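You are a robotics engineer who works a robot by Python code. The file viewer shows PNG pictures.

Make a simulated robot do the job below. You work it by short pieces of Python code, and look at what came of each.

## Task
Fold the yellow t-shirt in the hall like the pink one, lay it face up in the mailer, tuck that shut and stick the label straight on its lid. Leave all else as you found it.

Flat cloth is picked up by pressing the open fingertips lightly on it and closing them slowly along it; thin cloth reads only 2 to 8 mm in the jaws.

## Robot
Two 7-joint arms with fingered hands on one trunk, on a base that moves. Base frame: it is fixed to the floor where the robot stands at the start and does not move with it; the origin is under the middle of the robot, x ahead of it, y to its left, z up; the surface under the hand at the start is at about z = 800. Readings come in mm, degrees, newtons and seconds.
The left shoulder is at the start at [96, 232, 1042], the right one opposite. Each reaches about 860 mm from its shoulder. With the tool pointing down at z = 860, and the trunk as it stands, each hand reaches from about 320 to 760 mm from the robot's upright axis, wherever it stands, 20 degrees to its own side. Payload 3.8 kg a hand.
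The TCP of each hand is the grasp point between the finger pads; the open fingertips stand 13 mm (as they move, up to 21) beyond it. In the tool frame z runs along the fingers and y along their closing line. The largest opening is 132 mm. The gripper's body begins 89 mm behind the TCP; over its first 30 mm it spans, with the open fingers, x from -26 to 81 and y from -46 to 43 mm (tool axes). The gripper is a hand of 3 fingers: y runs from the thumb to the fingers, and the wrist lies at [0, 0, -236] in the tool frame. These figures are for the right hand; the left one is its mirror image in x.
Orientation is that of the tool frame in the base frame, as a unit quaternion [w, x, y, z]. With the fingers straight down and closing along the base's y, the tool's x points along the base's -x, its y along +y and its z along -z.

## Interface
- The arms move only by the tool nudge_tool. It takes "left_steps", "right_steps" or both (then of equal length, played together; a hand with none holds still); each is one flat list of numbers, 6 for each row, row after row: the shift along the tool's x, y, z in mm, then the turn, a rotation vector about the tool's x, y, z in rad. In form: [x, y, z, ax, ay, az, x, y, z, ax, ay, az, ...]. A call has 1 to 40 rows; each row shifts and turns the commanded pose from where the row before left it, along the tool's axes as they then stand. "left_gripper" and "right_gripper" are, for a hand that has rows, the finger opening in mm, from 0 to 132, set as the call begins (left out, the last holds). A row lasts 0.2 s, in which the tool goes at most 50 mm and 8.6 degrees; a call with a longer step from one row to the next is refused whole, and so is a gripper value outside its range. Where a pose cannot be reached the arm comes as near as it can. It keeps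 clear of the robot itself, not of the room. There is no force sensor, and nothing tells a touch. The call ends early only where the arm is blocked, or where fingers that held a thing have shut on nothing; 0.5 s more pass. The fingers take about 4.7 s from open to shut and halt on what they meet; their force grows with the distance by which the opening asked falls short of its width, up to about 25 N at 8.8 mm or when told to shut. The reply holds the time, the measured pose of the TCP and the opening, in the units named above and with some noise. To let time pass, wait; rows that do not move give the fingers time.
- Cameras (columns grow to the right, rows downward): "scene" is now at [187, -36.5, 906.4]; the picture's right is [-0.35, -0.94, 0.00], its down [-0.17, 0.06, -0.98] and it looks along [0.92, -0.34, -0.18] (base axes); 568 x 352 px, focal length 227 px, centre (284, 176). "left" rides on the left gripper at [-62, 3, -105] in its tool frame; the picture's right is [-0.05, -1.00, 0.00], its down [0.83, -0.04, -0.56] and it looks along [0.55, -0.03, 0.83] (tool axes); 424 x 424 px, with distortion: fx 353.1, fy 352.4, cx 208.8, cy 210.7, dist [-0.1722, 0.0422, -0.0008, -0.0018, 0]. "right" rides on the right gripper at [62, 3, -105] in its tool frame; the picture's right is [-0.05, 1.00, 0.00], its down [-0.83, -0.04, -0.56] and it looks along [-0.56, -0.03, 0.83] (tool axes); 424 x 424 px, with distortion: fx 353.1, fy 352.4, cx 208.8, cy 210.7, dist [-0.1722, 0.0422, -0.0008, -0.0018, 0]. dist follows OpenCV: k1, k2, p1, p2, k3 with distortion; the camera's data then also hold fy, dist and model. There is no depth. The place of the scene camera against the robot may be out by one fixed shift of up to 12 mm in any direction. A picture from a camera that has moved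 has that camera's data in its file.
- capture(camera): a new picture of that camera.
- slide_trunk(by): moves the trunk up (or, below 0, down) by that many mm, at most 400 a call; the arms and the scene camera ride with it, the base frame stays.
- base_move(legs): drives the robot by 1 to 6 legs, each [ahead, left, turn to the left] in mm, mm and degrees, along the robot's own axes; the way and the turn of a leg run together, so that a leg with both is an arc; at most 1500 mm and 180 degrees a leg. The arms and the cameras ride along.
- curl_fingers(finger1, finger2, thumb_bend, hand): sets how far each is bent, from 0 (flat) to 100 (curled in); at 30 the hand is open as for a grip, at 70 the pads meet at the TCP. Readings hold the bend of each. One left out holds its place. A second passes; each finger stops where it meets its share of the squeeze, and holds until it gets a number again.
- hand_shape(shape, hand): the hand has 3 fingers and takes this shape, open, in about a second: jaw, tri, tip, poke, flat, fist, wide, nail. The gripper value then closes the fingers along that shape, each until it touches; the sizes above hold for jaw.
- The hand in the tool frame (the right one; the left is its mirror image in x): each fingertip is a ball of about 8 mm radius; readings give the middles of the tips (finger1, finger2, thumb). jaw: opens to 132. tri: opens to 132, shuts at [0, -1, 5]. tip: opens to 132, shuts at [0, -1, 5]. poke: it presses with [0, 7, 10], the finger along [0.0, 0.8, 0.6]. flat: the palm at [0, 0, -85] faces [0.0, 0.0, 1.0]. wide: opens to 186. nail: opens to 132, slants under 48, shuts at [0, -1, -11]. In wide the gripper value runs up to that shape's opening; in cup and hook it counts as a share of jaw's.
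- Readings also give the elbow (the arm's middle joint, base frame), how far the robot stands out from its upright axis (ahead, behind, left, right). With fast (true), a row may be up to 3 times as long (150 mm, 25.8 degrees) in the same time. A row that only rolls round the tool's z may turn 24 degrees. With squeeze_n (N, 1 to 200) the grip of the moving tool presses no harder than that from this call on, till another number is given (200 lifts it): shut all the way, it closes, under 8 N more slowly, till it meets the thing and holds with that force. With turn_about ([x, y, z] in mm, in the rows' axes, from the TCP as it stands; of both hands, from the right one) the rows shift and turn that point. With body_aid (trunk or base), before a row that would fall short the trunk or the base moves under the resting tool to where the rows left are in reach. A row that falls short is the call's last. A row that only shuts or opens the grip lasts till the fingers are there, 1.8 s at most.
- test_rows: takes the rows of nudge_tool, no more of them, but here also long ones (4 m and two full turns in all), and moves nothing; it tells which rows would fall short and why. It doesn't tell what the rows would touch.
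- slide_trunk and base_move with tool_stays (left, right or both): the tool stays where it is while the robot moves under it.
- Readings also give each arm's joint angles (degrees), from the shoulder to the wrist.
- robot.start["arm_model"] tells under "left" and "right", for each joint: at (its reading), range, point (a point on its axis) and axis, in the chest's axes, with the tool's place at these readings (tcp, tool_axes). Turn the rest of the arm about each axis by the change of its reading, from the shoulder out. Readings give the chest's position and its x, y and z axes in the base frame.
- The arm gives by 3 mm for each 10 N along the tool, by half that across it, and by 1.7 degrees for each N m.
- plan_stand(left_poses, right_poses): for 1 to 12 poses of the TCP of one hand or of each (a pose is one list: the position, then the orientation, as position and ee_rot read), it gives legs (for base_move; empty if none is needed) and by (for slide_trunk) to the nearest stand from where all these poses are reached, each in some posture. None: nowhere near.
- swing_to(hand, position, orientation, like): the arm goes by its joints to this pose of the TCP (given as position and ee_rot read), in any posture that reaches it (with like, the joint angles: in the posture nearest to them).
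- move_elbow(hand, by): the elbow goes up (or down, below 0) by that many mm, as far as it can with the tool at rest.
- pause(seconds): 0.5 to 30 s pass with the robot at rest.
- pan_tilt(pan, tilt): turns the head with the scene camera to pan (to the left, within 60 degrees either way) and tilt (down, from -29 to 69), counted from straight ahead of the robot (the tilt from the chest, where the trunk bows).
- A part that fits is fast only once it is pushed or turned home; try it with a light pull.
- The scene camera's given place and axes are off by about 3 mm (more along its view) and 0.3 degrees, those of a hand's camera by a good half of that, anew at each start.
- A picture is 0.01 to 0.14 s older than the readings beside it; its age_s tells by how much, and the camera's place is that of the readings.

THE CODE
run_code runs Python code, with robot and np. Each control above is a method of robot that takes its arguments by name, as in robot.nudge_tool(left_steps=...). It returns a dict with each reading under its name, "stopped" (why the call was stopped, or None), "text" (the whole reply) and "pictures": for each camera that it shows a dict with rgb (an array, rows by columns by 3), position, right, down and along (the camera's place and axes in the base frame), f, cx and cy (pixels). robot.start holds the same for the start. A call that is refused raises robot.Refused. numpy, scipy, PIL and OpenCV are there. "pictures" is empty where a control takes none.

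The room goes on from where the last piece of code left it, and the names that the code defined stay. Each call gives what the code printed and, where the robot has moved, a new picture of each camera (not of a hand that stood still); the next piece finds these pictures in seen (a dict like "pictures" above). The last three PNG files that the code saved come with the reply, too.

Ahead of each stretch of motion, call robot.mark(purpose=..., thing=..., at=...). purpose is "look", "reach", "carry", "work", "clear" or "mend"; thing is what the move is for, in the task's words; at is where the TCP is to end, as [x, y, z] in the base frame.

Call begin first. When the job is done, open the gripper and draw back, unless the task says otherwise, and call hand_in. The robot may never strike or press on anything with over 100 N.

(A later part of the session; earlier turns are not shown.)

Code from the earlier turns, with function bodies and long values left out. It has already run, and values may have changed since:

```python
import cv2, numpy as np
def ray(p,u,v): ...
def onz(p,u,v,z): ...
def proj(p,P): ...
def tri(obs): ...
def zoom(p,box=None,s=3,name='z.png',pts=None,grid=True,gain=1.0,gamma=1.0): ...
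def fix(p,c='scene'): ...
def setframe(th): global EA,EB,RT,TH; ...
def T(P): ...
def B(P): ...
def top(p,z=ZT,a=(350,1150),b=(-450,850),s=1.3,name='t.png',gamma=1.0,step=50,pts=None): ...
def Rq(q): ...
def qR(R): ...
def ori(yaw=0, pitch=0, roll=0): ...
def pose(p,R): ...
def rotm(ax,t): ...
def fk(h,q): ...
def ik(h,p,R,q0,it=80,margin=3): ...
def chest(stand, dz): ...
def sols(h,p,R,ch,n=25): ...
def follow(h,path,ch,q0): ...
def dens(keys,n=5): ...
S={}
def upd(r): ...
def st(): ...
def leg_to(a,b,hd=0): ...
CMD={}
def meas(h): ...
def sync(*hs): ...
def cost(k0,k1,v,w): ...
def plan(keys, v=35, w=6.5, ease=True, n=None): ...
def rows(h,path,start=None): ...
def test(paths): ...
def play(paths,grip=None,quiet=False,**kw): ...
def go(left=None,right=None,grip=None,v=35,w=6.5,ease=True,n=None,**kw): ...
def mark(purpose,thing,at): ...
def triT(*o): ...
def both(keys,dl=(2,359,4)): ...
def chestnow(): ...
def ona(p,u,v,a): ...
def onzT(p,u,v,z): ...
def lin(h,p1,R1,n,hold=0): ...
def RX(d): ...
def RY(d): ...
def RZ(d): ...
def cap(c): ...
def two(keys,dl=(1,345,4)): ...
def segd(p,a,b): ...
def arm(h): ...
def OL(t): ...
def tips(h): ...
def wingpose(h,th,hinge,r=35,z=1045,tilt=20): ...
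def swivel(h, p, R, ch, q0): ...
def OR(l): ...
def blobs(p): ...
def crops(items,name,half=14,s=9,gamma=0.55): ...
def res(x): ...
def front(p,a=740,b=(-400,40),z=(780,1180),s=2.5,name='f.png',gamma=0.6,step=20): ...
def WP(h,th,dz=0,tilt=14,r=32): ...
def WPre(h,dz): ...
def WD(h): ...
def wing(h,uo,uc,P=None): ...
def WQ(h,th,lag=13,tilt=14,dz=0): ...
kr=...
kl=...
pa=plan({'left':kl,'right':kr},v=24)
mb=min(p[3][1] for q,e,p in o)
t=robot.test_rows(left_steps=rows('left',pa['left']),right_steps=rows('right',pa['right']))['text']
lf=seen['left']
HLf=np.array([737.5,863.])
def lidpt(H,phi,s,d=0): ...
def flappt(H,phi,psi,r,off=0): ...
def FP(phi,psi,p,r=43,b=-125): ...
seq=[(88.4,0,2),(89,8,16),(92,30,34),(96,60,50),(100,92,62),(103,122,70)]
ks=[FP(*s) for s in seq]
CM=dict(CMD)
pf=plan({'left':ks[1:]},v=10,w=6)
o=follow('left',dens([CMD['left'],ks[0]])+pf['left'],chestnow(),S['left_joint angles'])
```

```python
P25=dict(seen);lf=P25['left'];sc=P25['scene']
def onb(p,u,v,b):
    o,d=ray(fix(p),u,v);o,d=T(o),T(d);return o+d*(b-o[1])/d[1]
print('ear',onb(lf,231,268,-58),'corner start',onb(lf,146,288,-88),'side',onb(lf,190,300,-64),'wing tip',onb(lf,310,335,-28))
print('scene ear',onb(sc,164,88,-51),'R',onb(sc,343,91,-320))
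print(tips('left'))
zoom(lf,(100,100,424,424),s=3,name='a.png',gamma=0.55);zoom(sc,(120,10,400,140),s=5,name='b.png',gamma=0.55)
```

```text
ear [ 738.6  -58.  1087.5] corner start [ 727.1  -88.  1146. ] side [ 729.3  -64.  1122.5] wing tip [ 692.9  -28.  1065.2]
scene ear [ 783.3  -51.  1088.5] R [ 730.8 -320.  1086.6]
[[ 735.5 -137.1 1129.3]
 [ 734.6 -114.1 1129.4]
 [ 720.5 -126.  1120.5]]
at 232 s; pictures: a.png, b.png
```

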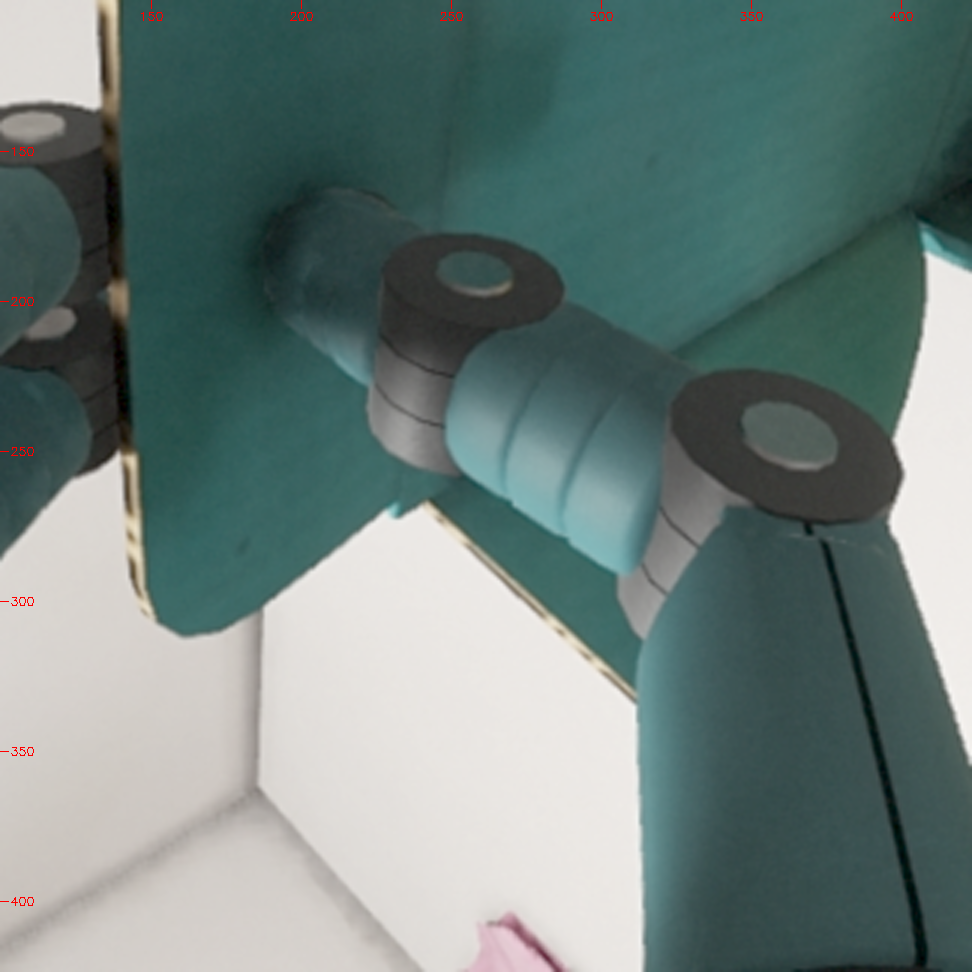

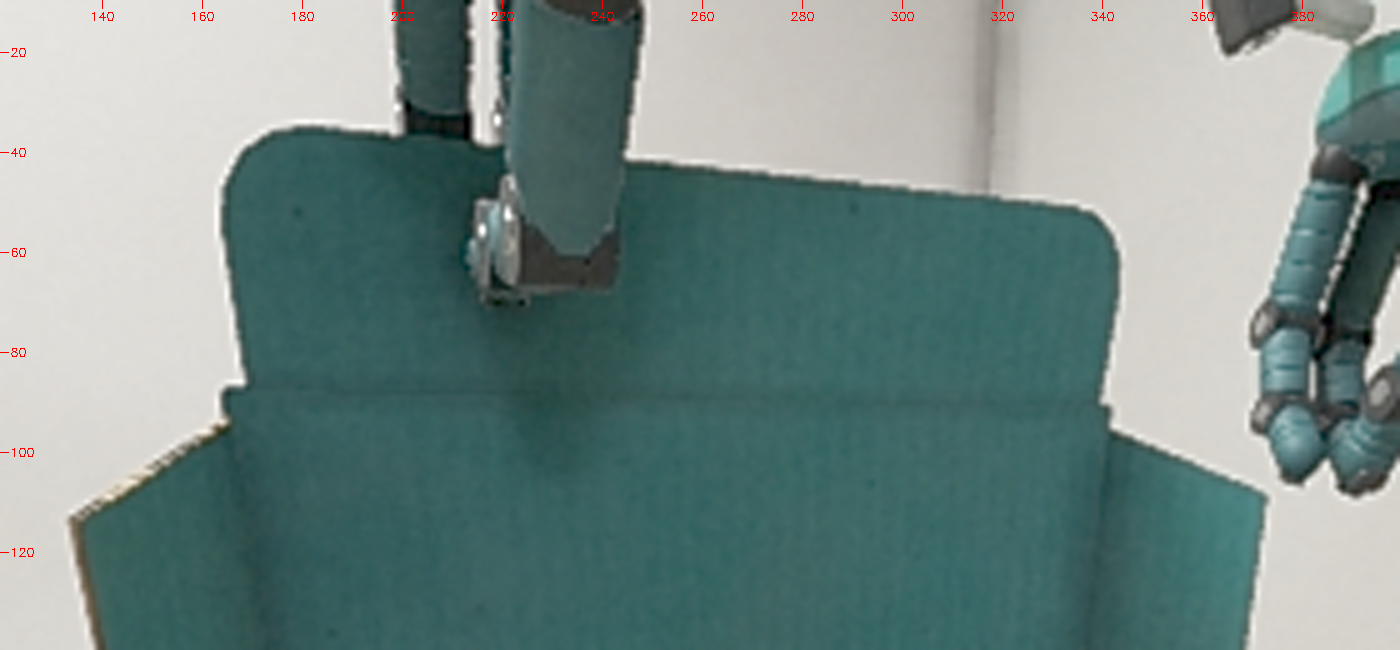

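```python
st()
print(CMD)
import inspect
from PIL import Image
for c in ['scene','left','right']:
    p=cap(c)
    Image.fromarray(p['rgb']).resize((p['rgb'].shape[1]*2,p['rgb'].shape[0]*2),Image.LANCZOS).save(f'{c}_now.png')
```

```text
left [ 721.5 -126.1 1123.1] z [0.77, -0.01, -0.64] y [0.64, 0.0, 0.77] w 1.1 elb [ 612.4  159.3 1332.9] q [117.4, 36.2, -87.3, 105.6, -115.6, 95.5, -66.9]
right [ 699.2 -391.9 1073.3] z [-0.0, 0.18, -0.98] y [0.97, -0.25, -0.05] w 3.3 elb [ 405.  -422.7 1259.1] q [99.6, 48.0, -74.1, 49.6, -73.2, 97.6, -160.2]
base [219.7  14.7] -19.8 trunk [-481.0, 0.0] t 232.3 stopped None
{'left': (array([ 723. , -125. , 1116.9]), array([[ 0. ,  0.6,  0.8],
       [ 1. ,  0. ,  0. ],
       [ 0. ,  0.8, -0.6]])), 'right': (array([ 700., -392., 1075.]), array([[ 0.3,  1. , -0. ],
       [ 1. , -0.3,  0.2],
       [ 0.2, -0. , -1. ]]))}
at 232 s; pictures: scene_now.png, left_now.png, right_now.png
```

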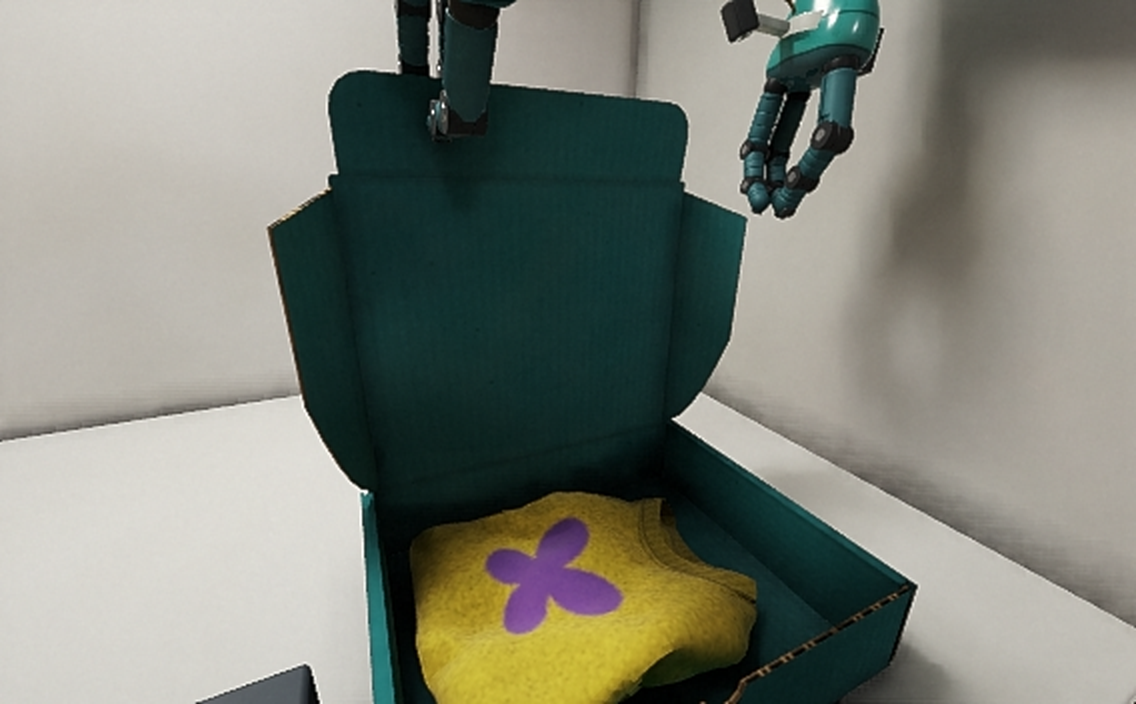

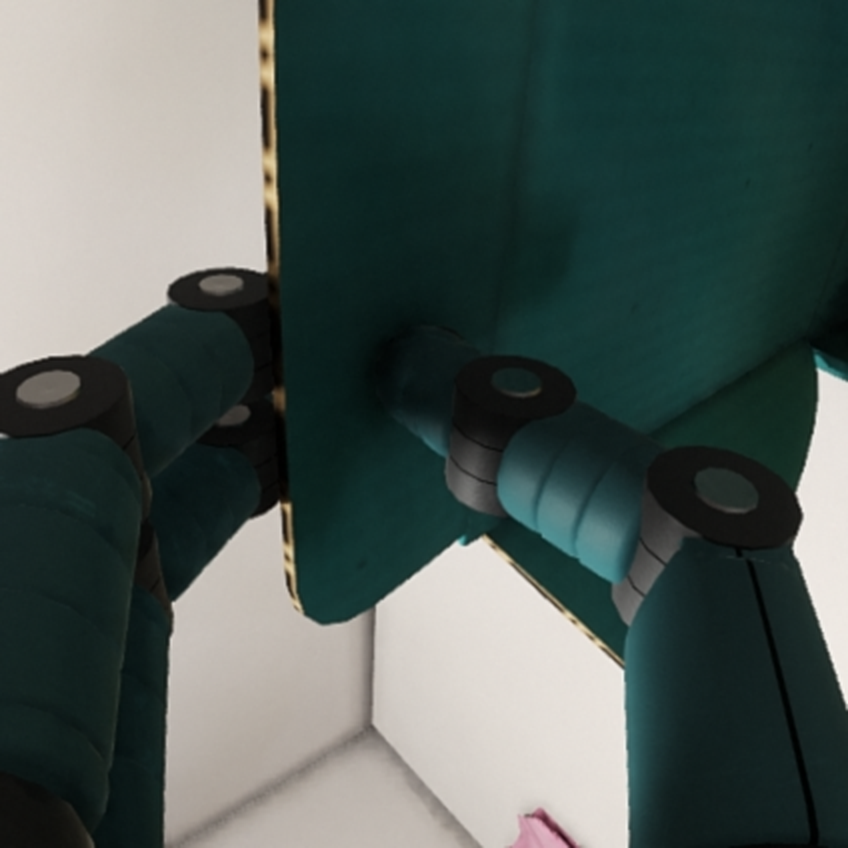

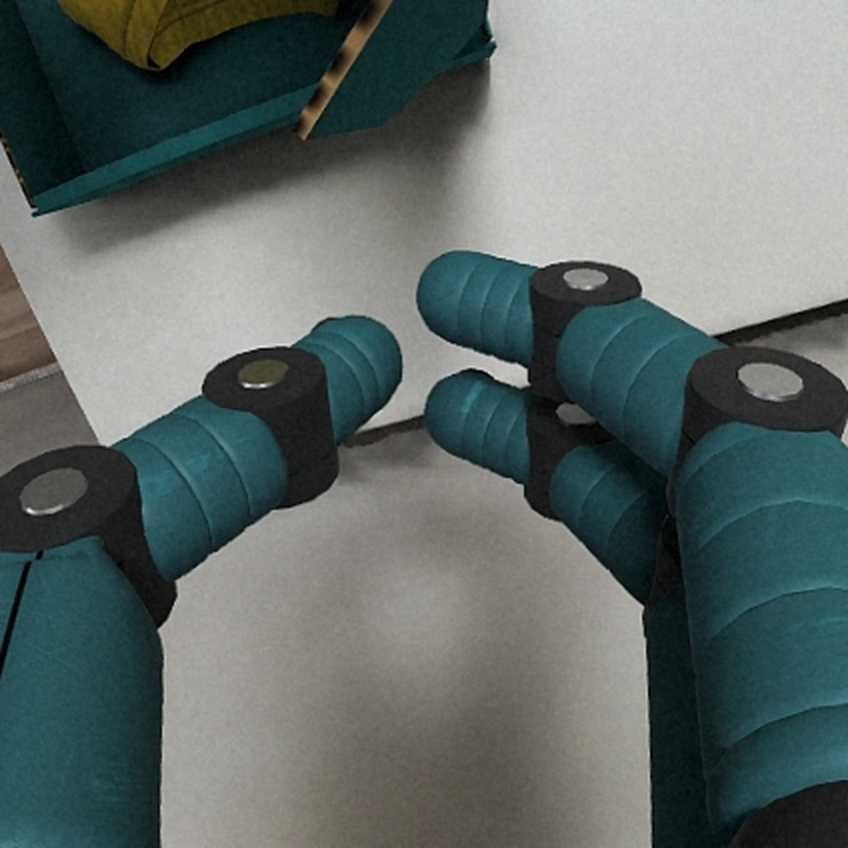

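```python
print(S['left_fingertips'], {k:v for k,v in S.items() if 'left' in k and 'bend' in k})
am=robot.start['arm_model']['left']
print([j['range'] for j in am['joints']] if isinstance(am,dict) and 'joints' in am else am)
def FG(phi,p,b=-125,cy=-16.5,cz=35.9,L=226):
    q=lidpt(HLf,phi,L);R=ori(pitch=p);return np.array([q[0],b,q[1]])-R[:,1]*cy-R[:,2]*cz,R
for ph,p in [(90,50),(105,70),(120,90),(135,110),(140,110),(150,100),(125,120)]:
    print(ph,p,FG(ph,p)[0])
keys=[FG(91,51),FG(105,70),FG(120,90),FG(138,111)]
pa=plan({'left':keys},v=20,w=5)
print(len(pa['left']))
print(test(pa))
out=follow('left',pa['left'],chestnow(),S['left_joint angles'])
for o in out[::3]+[out[-1]]:
    print(np.round(o[0]),np.round(o[1],1),o[2][3],o[2][5])
```

```text
[[-11.0, 13.7, 6.9], [12.0, 13.2, 6.0], [0.1, -2.6, 0.9]] {'left_bend': [67.0, 66.0, 73.0]}
{'at': [147.51, 56.59, -79.11, 101.17, -58.34, 97.48, -11.35], 'range': [[-66.0, 170.0], [-23.0, 147.0], [-147.0, 147.0], [2.0, 144.0], [-164.0, 164.0], [-115.0, 115.0], [-172.0, 172.0]], 'point': [[20.0, 173.9, 0.0], [31.0, 231.8, 35.9], [71.1, 271.8, 114.3], [170.0, 338.3, 308.2], [191.8, 252.4, 354.0], [210.3, 55.4, 396.7], [238.5, 55.2, 349.4]], 'axis': [[0.0, -0.9553, -0.2955], [-0.8435, -0.1587, 0.5132], [-0.4151, -0.4137, -0.8103], [0.8927, -0.0134, -0.4505], [-0.0918, 0.9732, -0.2108], [0.8441, 0.1884, 0.502], [-0.5118, 0.0041, 0.8591]], 'slides': [False, False, False, False, False, False, False], 'tcp': [331.3, 54.5, 193.6], 'tool_axes': [[-0.8591, 0.0086, -0.5118], [0.0095, 1.0, 0.0009], [0.5118, -0.0041, -0.8591]]}
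90 50 [ 720.6 -125.  1124.7]
105 70 [ 767.9 -125.  1109.1]
120 90 [ 814.6 -125.  1075.2]
135 110 [ 857.9 -125.  1026. ]
140 110 [ 871.2 -125.  1011.5]
150 100 [ 895. -125.  986.]
125 120 [ 827.8 -125.  1044.5]
15
every row is in reach
left fingertips at the last pose, as now bent (base frame): [[741.0, -472.0, 1031.0], [750.0, -450.0, 1031.0], [746.0, -461.0, 1014.0]]
None
[ 118.   36.  -88.  105. -116.   96.  -67.] 0.0 [ 610.9  159.4 1333.4] [ 540.3 -125.  1273.3]
[ 117.   34.  -95.  107. -129.   97.  -61.] 0.0 [ 611.6  146.5 1323.5] [ 539. -125. 1221.]
[ 114.   29. -105.  104. -145.  100.  -54.] 0.0 [ 614.4  127.1 1298.4] [ 554.7 -125.  1148.7]
[ 109.   23. -115.   95. -159.  103.  -48.] 0.0 [ 615.1  102.3 1255.7] [ 582.5 -125.  1063.9]
[ 106.    9. -135.   77. -158.  101.  -34.] 0.1 [ 590.1   48.6 1209.8] [ 625.7 -124.9  968.8]
[ 101.    6. -138.   67. -161.  101.  -33.] 0.0 [ 585.2   43.8 1171.5] [ 645.3 -125.   932. ]
at 232 s; pictures: scene
```

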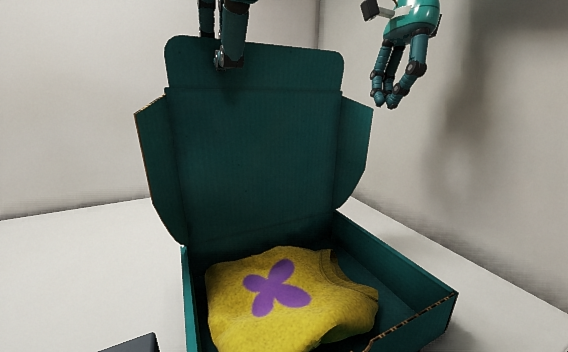

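```python
keys=[FG(92,52),FG(105,70),FG(120,90)]
mark('work','mailer front flap',keys[-1][0])
go(left=keys,v=20,w=5)
print(S['left_bend'])
```

```text
left [ 814.3 -126.3 1079.4] z [1.0, -0.0, 0.0] y [-0.0, 0.0, 1.0] w 0.0 elb [ 594.8   80.9 1293.9] q [117.2, 19.7, -122.3, 96.5, -148.2, 98.1, -40.6]
right [ 699.6 -391.8 1074.5] z [-0.0, 0.17, -0.98] y [0.97, -0.25, -0.04] w 3.3 elb [ 404.9 -422.5 1259.9] q [99.5, 48.0, -74.1, 49.5, -73.3, 97.6, -160.2]
base [219.7  14.7] -19.8 trunk [-481.0, 0.0] t 234.9 stopped None
left err [-0.3 -1.3  4.2] 0.2 tips [[-12.0, 9.8, 5.8], [12.1, 11.2, 6.4], [-0.1, -6.2, 2.7]]
[68.0, 68.0, 70.0]
at 235 s; pictures: scene, left
```

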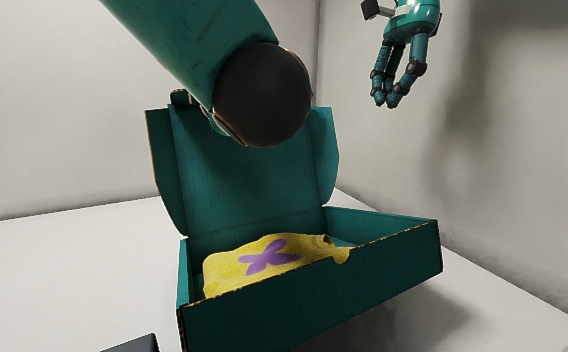

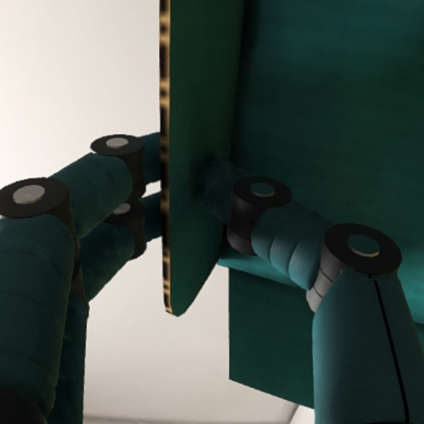

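```python
ps=fix(cap('scene'));pl=cap('left');pr=cap('right')
zoom(ps,(120,80,470,352),4,'a.png',gamma=0.6)
zoom(pl,None,2,'b.png',gamma=0.6)
zoom(pr,None,2,'c.png',gamma=0.6)
```

```text
at 235 s; pictures: a.png, b.png, c.png
```

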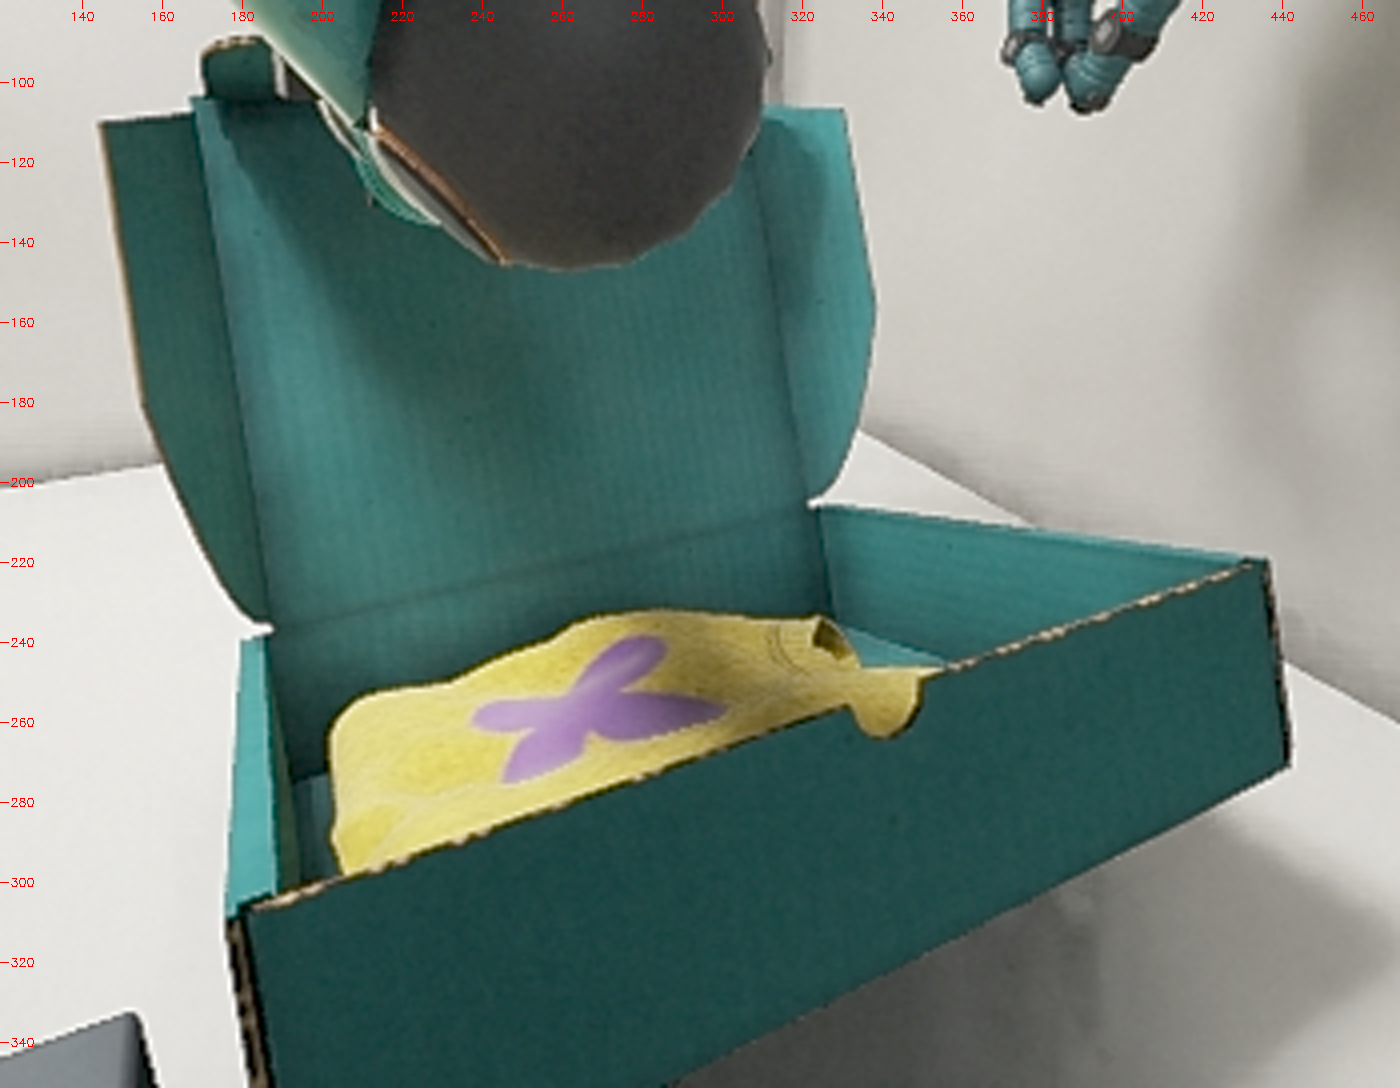

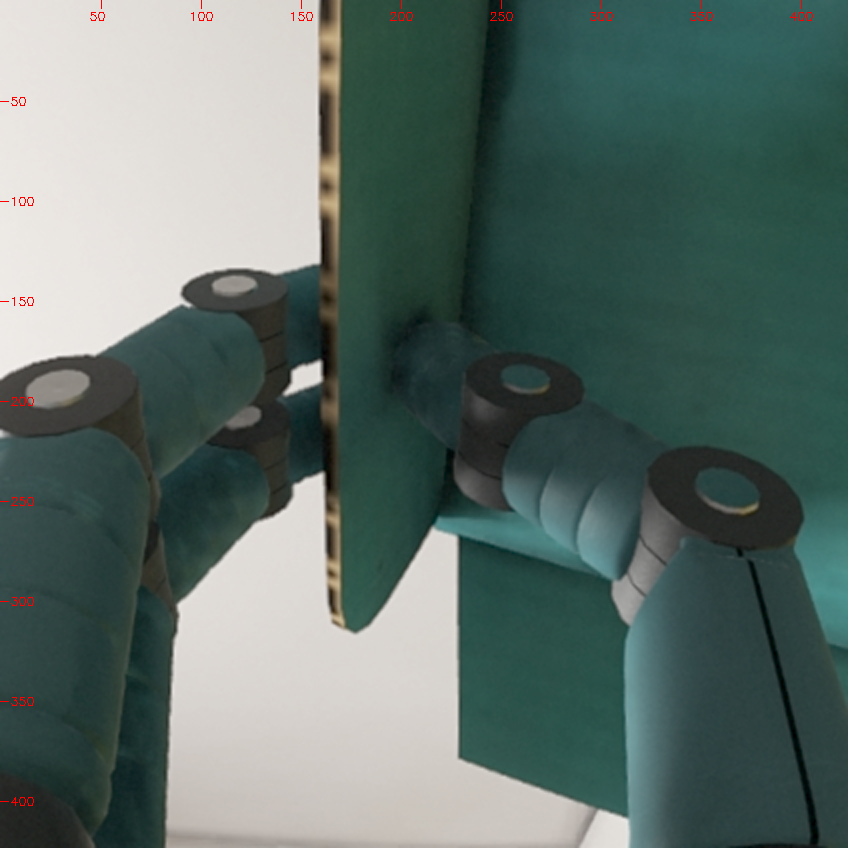

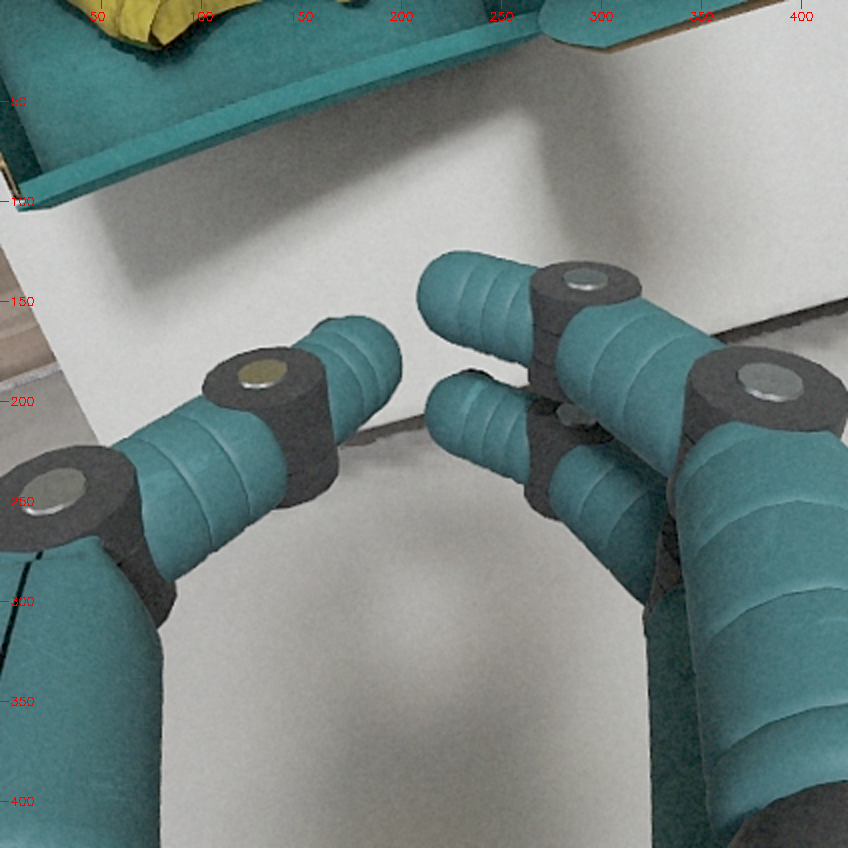

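```python
ps=cap('scene')
print('FR',triT((ps,436.5,219.5),(pr,12,103)))
print('BR',triT((ps,324,205.5),(pr,268,12)))
for nm,u,v,b in [('FL top',176,308,-40),('BL top',180,239,-40),('FR top',436.5,219.5,-331),('FR bot',442,271,-331),('BR top',324,205.5,-323),('hingeL',187,236,-51),('hingeR',321.5,205,-319),('earL',167.5,104,-51),('flap tip L',174,89.5,-57),('wing L crease top',168.5,107.5,-51)]:
    print(nm,onb(ps,u,v,b))
for nm,u,v,b in [('ear',217,263,-58),('flap corner',170,313,-70),('wing crease top',229,268,-58)]:
    X=onb(pl,u,v,b);p,R=meas('left');print(nm,X,R.T@(X-p))
# flap edge and crease as lines along b: intersect with viewing planes
def lineb(p,pxs):
    A=[];y=[]
    for u,v in pxs:
        o,d=ray(p,u,v);o,d=T(o),T(d);n=np.array([d[2],-d[0]]);n/=np.linalg.norm(n);A.append(n);y.append(n@o[[0,2]])
    return np.linalg.lstsq(np.array(A),np.array(y),rcond=None)[0]
print('edge',lineb(pl,[(165,5),(165.5,150),(168,300)]),'crease',lineb(pl,[(243,5),(233,130),(223,230)]))
```

```text
FR (array([ 550.8, -330.3,  933.5]), [2.1, 2.1])
BR (array([ 763.5, -323.2,  858.9]), [2.6, 2.6])
FL top [544.9 -40.  940.4]
BL top [754.  -40.  865.9]
FR top [ 549.  -331.   934.7]
FR bot [ 528.8 -331.   872.8]
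BR top [ 767.4 -323.   857.9]
hingeL [724.8 -51.  885.8]
hingeR [ 771.  -319.   858.3]
earL [ 927.   -51.  1064.9]
flap tip L [ 461.9  -57.  1077.2]
wing L crease top [1026.2  -51.  1055. ]
ear [ 853.2  -58.  1070.7] [68.4 -8.6 38.8]
flap corner [ 806.8  -70.  1092.1] [56.2 12.9 -7.6]
wing crease top [ 849.5  -58.  1064.2] [ 68.4 -15.1  35.1]
edge [ 708.4 1082.1] crease [ 708.4 1082.1]
at 235 s; pictures: none, as the robot has not moved
```

```python
sync('left')
Pv=np.array([744,805.])
def FT(tau,phir,psi,p,r=36,b=-126):
    H=Pv+59*np.array([np.sin(np.radians(tau)),np.cos(np.radians(tau))])
    q=flappt(H,phir+tau,psi,r);R=ori(pitch=p);return np.array([q[0],b,q[1]])-R[:,2]*4.5-R[:,1]*2,R
print(FT(19.4,94,96,90)[0],CMD['left'][0])
k1=[FT(15,94,110,95),FT(11,94,127,100)]
k2=[FT(5,94,105,82),FT(0,93.5,85,68),FT(0,90,62,55)]
for k in k1+k2: print(k[0],k[0]-236*k[1][:,2],np.linalg.norm(k[0]-236*k[1][:,2]-[408,-61,1077]))
pa=plan({'left':k1+k2},v=15,w=5);test(pa)
mark('work','mailer front flap',k1[-1][0])
go(left=k1,v=15,w=5)
pl=cap('left');ps=cap('scene')
zoom(pl,None,2,'b.png',gamma=0.6)
```

```text
[ 814.9 -126.  1077.7] [ 814.3 -126.3 1079.4]
[ 792.9 -126.  1073.6] [ 557.8 -126.  1053. ] 165.01478778417018
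[ 776.5 -126.  1065.9] [ 544.1 -126.  1025. ] 159.5767997310952
[ 744.1 -126.  1082.9] [ 510.4 -126.  1115.7] 127.32475614617874
[ 717.3 -126.  1095.7] [ 498.5 -126.  1184.1] 154.58466044002193
[ 707.4 -126.  1108.8] [ 514.1 -126.  1244.2] 208.40421109890917
every row is in reach
left fingertips at the last pose, as now bent (base frame): [[604.0, -413.0, 1110.0], [614.0, -391.0, 1111.0], [598.0, -397.0, 1098.0]]
left [ 776.6 -126.1 1065.7] z [0.98, -0.0, 0.18] y [-0.18, 0.0, 0.98] w 0.0 elb [ 567.5   31.8 1276.9] q [118.2, 8.9, -131.1, 96.2, -145.1, 107.5, -29.3]
right [ 699.1 -391.8 1073.9] z [-0.0, 0.17, -0.98] y [0.97, -0.25, -0.04] w 3.3 elb [ 404.7 -421.7 1260. ] q [99.5, 47.9, -74.2, 49.4, -73.2, 97.6, -160.3]
base [219.6  14.7] -19.8 trunk [-481.0, 0.0] t 236.2 stopped None
left err [ 0.  -0.1 -0.2] 0.4 tips [[-12.0, 9.8, 5.8], [12.1, 10.0, 5.5], [-0.2, -7.0, 3.4]]
at 236 s; pictures: scene, left, b.png
```

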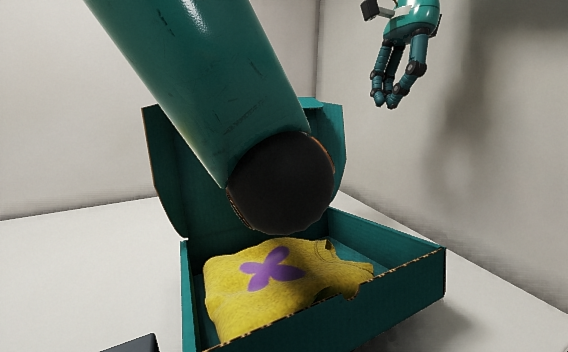

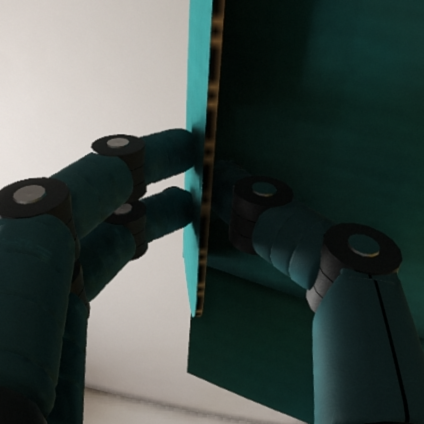

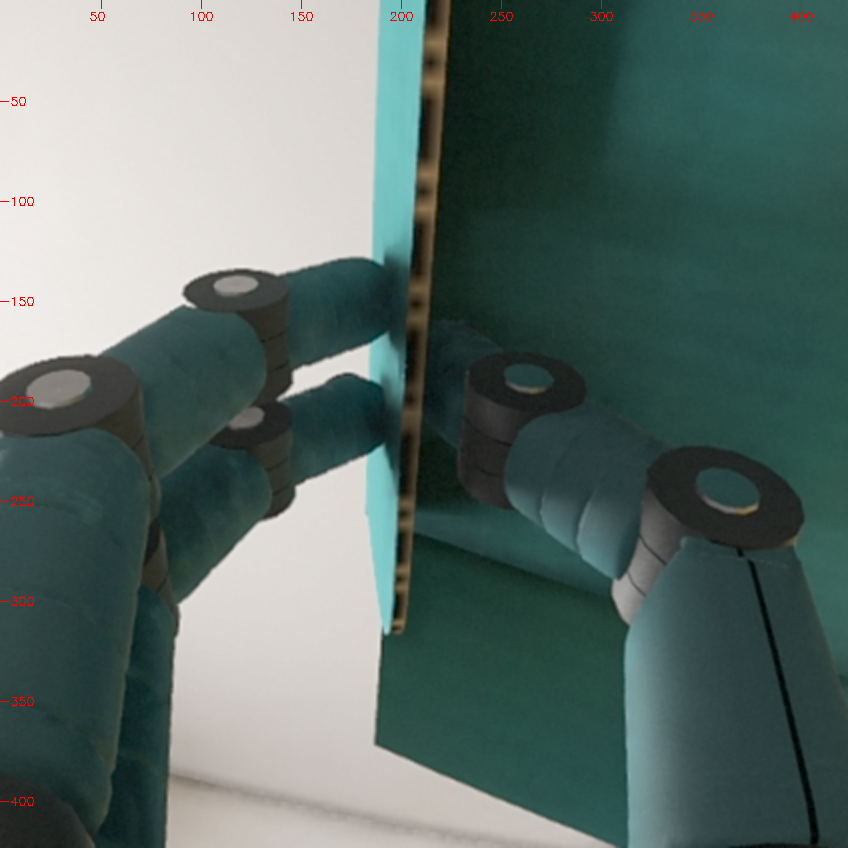

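```python
for nm,u,v,b in [('ear',183,256,-58),('flap corner',199,315,-70)]:
    X=onb(pl,u,v,b);p,R=meas('left');print(nm,X,R.T@(X-p))
print(onb(ps,446,248,-331),onb(ps,331,208,-323))
```

```text
ear [ 817.1  -58.  1083.2] [68.2 10.4 42.7]
flap corner [ 768.3  -70.  1064.8] [56.1  0.8 -8.6]
[ 530.8 -331.   905.3] [ 742.8 -323.   863.3]
at 236 s; pictures: none, as the robot has not moved
```

```python
k2=[FT(5,94,105,80),FT(0,93.5,85,66),FT(0,91,64,55)]
mark('work','mailer front flap',k2[-1][0])
go(left=k2,v=15,w=5)
pl=cap('left');ps=cap('scene')
for nm,u,v,b in []: pass
zoom(pl,None,2,'b.png',gamma=0.6)
```

```text
left [ 711.4 -125.6 1105. ] z [0.82, 0.0, -0.58] y [0.58, -0.0, 0.82] w 0.0 elb [ 575.4  131.3 1381.9] q [129.4, 31.7, -104.3, 108.9, -111.7, 85.6, -54.9]
right [ 699.6 -392.1 1074.7] z [-0.0, 0.17, -0.98] y [0.97, -0.25, -0.04] w 3.3 elb [ 404.7 -421.6 1261. ] q [99.5, 47.9, -74.1, 49.5, -73.2, 97.6, -160.2]
base [219.6  14.7] -19.8 trunk [-481.0, 0.0] t 238.6 stopped None
left err [ 0.4  0.4 -3.3] 0.3 tips [[-12.1, 8.1, 5.0], [12.1, 8.2, 4.8], [0.4, -8.5, 5.0]]
at 239 s; pictures: scene, left, b.png
```

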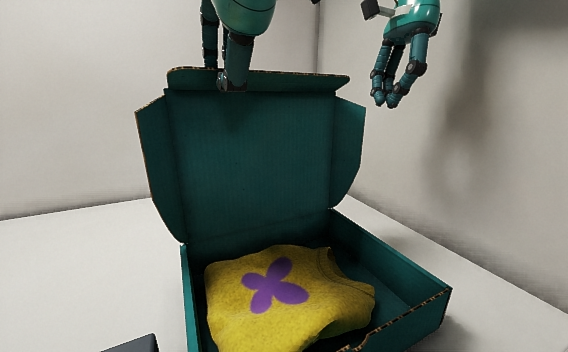

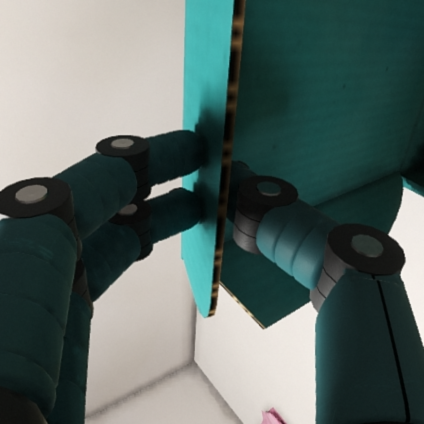

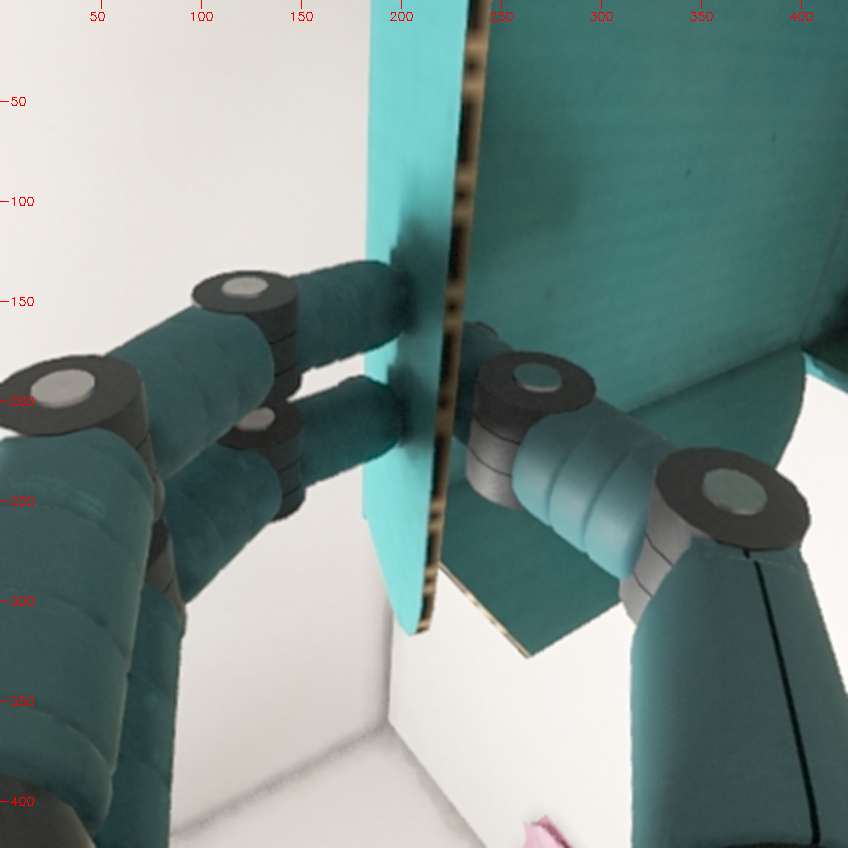

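```python
ps=cap('scene');pr=cap('right')
zoom(ps,(120,60,470,352),4,'a.png',gamma=0.6)
zoom(pr,(0,0,300,150),4,'c.png',gamma=0.6)
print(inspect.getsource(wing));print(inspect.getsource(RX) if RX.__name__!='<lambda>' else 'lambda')
print(RX(10)@ori(yaw=-15))
```

```text
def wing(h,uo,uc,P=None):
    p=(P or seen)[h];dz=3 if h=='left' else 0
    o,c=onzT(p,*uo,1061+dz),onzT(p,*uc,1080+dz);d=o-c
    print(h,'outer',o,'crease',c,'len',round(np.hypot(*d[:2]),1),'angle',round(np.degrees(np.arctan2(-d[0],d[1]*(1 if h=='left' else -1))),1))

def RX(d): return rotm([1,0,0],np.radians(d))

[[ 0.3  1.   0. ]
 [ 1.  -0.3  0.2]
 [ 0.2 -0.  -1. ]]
at 239 s; pictures: a.png, c.png
```

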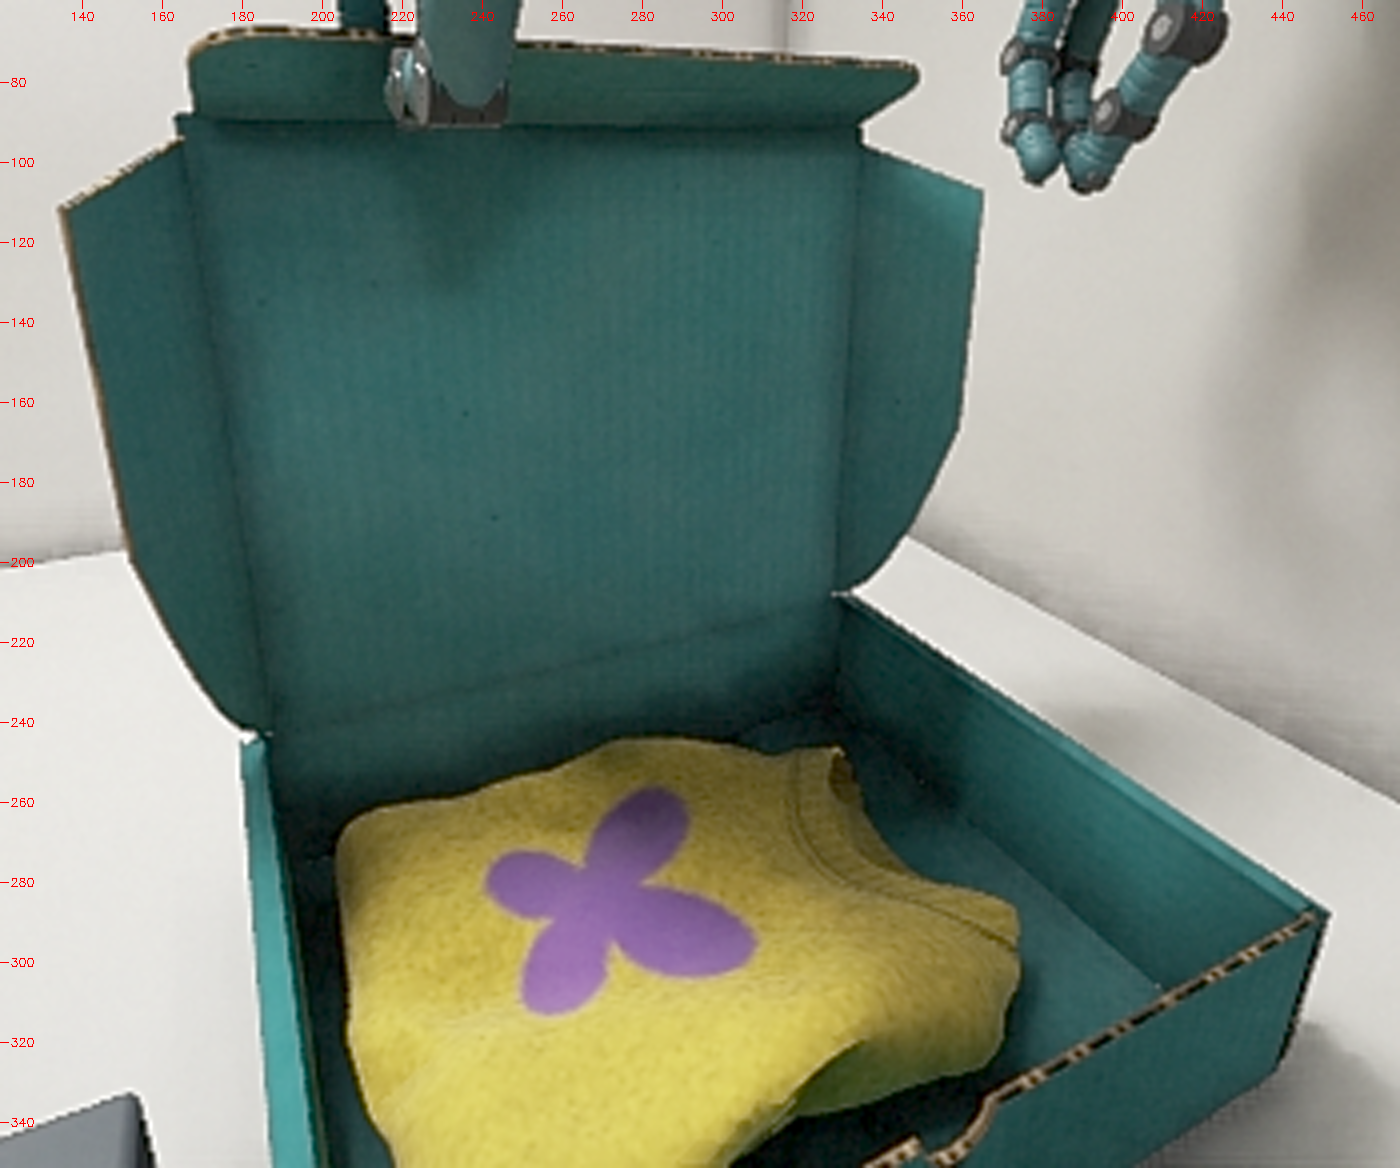

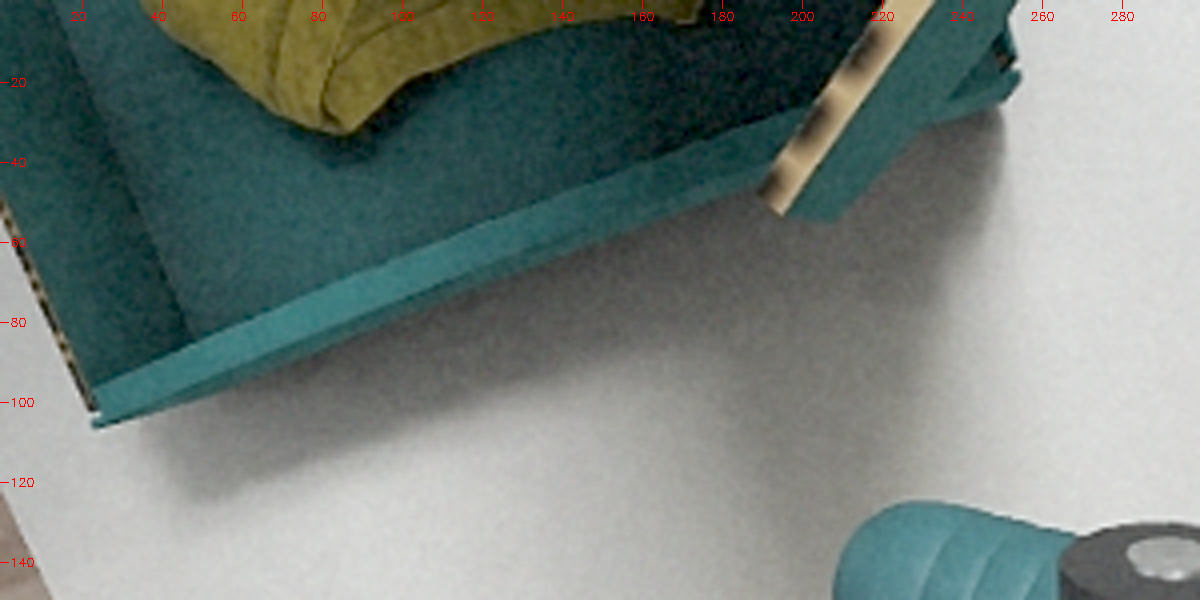

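```python
for nm,u,v in [('FR',452,287.5),('BR',333,207.5),('BL out',180,245),('L out near',188,350),('L in near',198,350),('front',313,349),('front notch R',366,334)]:
    print(nm,onzT(ps,u,v,860))
for nm,u,v in [('FR',23,106.5),('FR in',23,97),('BR',254,17),('R in mid',120,57),('R out mid',123,65.5),('front',2,55)]:
    print(nm,onzT(pr,u,v,860))
print('wing tipR',triT((ps,365,107),(pr,194,53)))
print('ear R',onzT(ps,335,91.5,1087),'ear L',onzT(ps,163.5,88.5,1087))
X=onb(pl,182,258,-58);Y=onb(pl,212,315,-70);print(X,Y,np.degrees(np.arctan2(Y[2]-X[2],X[0]-Y[0])))
print(onzT(pl,401,172,863),onzT(pl,264,328,1064))
```

```text
FR [ 514.3 -331.   860. ]
BR [ 748.  -331.8  860. ]
BL out [746.5 -39.  860. ]
L out near [574.4 -39.3 860. ]
L in near [570.5 -47.5 860. ]
front [ 526.3 -141.8  860. ]
front notch R [ 516.  -195.5  860. ]
FR [ 515.4 -329.8  860. ]
FR in [ 519.7 -321.5  860. ]
BR [ 749.1 -326.   860. ]
R in mid [ 626.1 -321.2  860. ]
R out mid [ 626.  -329.1  860. ]
front [ 516.9 -277.7  860. ]
wing tipR (array([ 706.9, -348.1, 1061.5]), [0.7, 0.7])
ear R [ 765.  -329.6 1087. ] ear L [ 747.8  -51.1 1087. ]
[ 751.   -58.  1090.1] [ 701.9  -70.  1105.7] 17.622507080924922
[743.8 -57.2 863. ] [ 705.8  -26.6 1064. ]
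at 239 s; pictures: none, as the robot has not moved
```

```python
HW={'left':np.array([744.,863]),'right':np.array([746.5,860])};CB={'left':-58.,'right':-318.5};SG={'left':1,'right':-1}
RW={'left':RX(-15)@ori(yaw=5),'right':RX(15)@ori(yaw=-12)}
BT={'left':np.array([-12,14,5.]),'right':np.array([12,9.5,5.])}
def WC(h,phi,th,s=170,rho=36):
    t=np.radians(th);d=rho*np.sin(t)-9.25*np.cos(t);L=rho*np.cos(t)+9.25*np.sin(t)
    q=lidpt(HW[h],phi,s,d);return np.array([q[0],CB[h]+SG[h]*L,q[1]])-RW[h]@BT[h],RW[h]
sync('left','right')
def pre(h):
    p,R=WC(h,91,55);return p+np.array([0,SG[h]*14,0]),R
kl=[(np.array([686,-108,1113.]),ori(pitch=50)),(np.array([680,-15,1112.]),RX(-7)@ori(pitch=25)),pre('left')]
kr=[(np.array([700,-390,1070.]),CMD['right'][1]),(np.array([704,-386,1055.]),RX(13)@ori(yaw=-13)),pre('right')]
print(pre('left')[0],pre('right')[0])
for h,k in(('left',kl),('right',kr)):
    full=k+[WC(h,91,55),WC(h,90,98)]+[WC(h,f,98) for f in(75,60,45,28)]
    pa=plan({h:full},v=25)
    out=follow(h,pa[h],chestnow(),S[h+'_joint angles'])
    for o in out[::5]+[out[-1]]: print(h,np.round(o[0]),np.round(o[1],1),o[2][3],o[2][5])
    test(pa)
```

```text
[ 707.8   -4.1 1035.4] [ 713.5 -371.4 1032.7]
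left [ 130.   33. -103.  110. -110.   86.  -55.] 0.2 [ 574.7  135.9 1386.3] [ 512.5 -122.  1248.2]
left [126.  62. -96. 121. -90.  75. -73.] 0.1 [ 585.5  298.9 1382.5] [ 572.6    6.3 1321.4]
left [109.  65. -93. 104. -68.  64. -99.] 0.0 [ 612.8  328.1 1311.2] [ 707.7   48.3 1263.8]
left [110.  61. -97. 120. -78.  56. -77.] 0.0 [ 618.5  303.9 1314.9] [ 614.    19.  1223.9]
left [ 104.   54. -103.  128.  -99.   49.  -58.] 0.3 [ 635.3  274.1 1278.4] [ 561.6   19.  1140.7]
left [ 104.   54. -103.  128.  -99.   49.  -58.] 0.3 [ 635.3  274.1 1278.4] [ 561.6   19.  1140.7]
every row is in reach
left fingertips at the last pose, as now bent (base frame): [[502.0, -278.0, 910.0], [509.0, -256.0, 904.0], [489.0, -261.0, 907.0]]
right [  99.   48.  -74.   50.  -73.   97. -160.] 0.1 [ 404.8 -422.9 1256.5] [ 700.5 -432.5 1299.8]
right [  93.   53.  -72.   69.  -70.   89. -151.] 0.0 [ 382.4 -450.3 1233.4] [ 675.4 -394.6 1254.4]
right [  82.   67.  -73.   96.  -74.   78. -143.] 0.0 [ 309.4 -502.7 1210.5] [ 586.8 -394.6 1182.1]
right [  77.   68.  -75.  100.  -77.   72. -143.] 0.1 [ 296.8 -509.1 1193.7] [ 567.3 -394.6 1137.9]
every row is in reach
right fingertips at the last pose, as now bent (base frame): [[403.0, -526.0, 907.0], [389.0, -545.0, 901.0], [380.0, -525.0, 906.0]]
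at 239 s; pictures: scene
```

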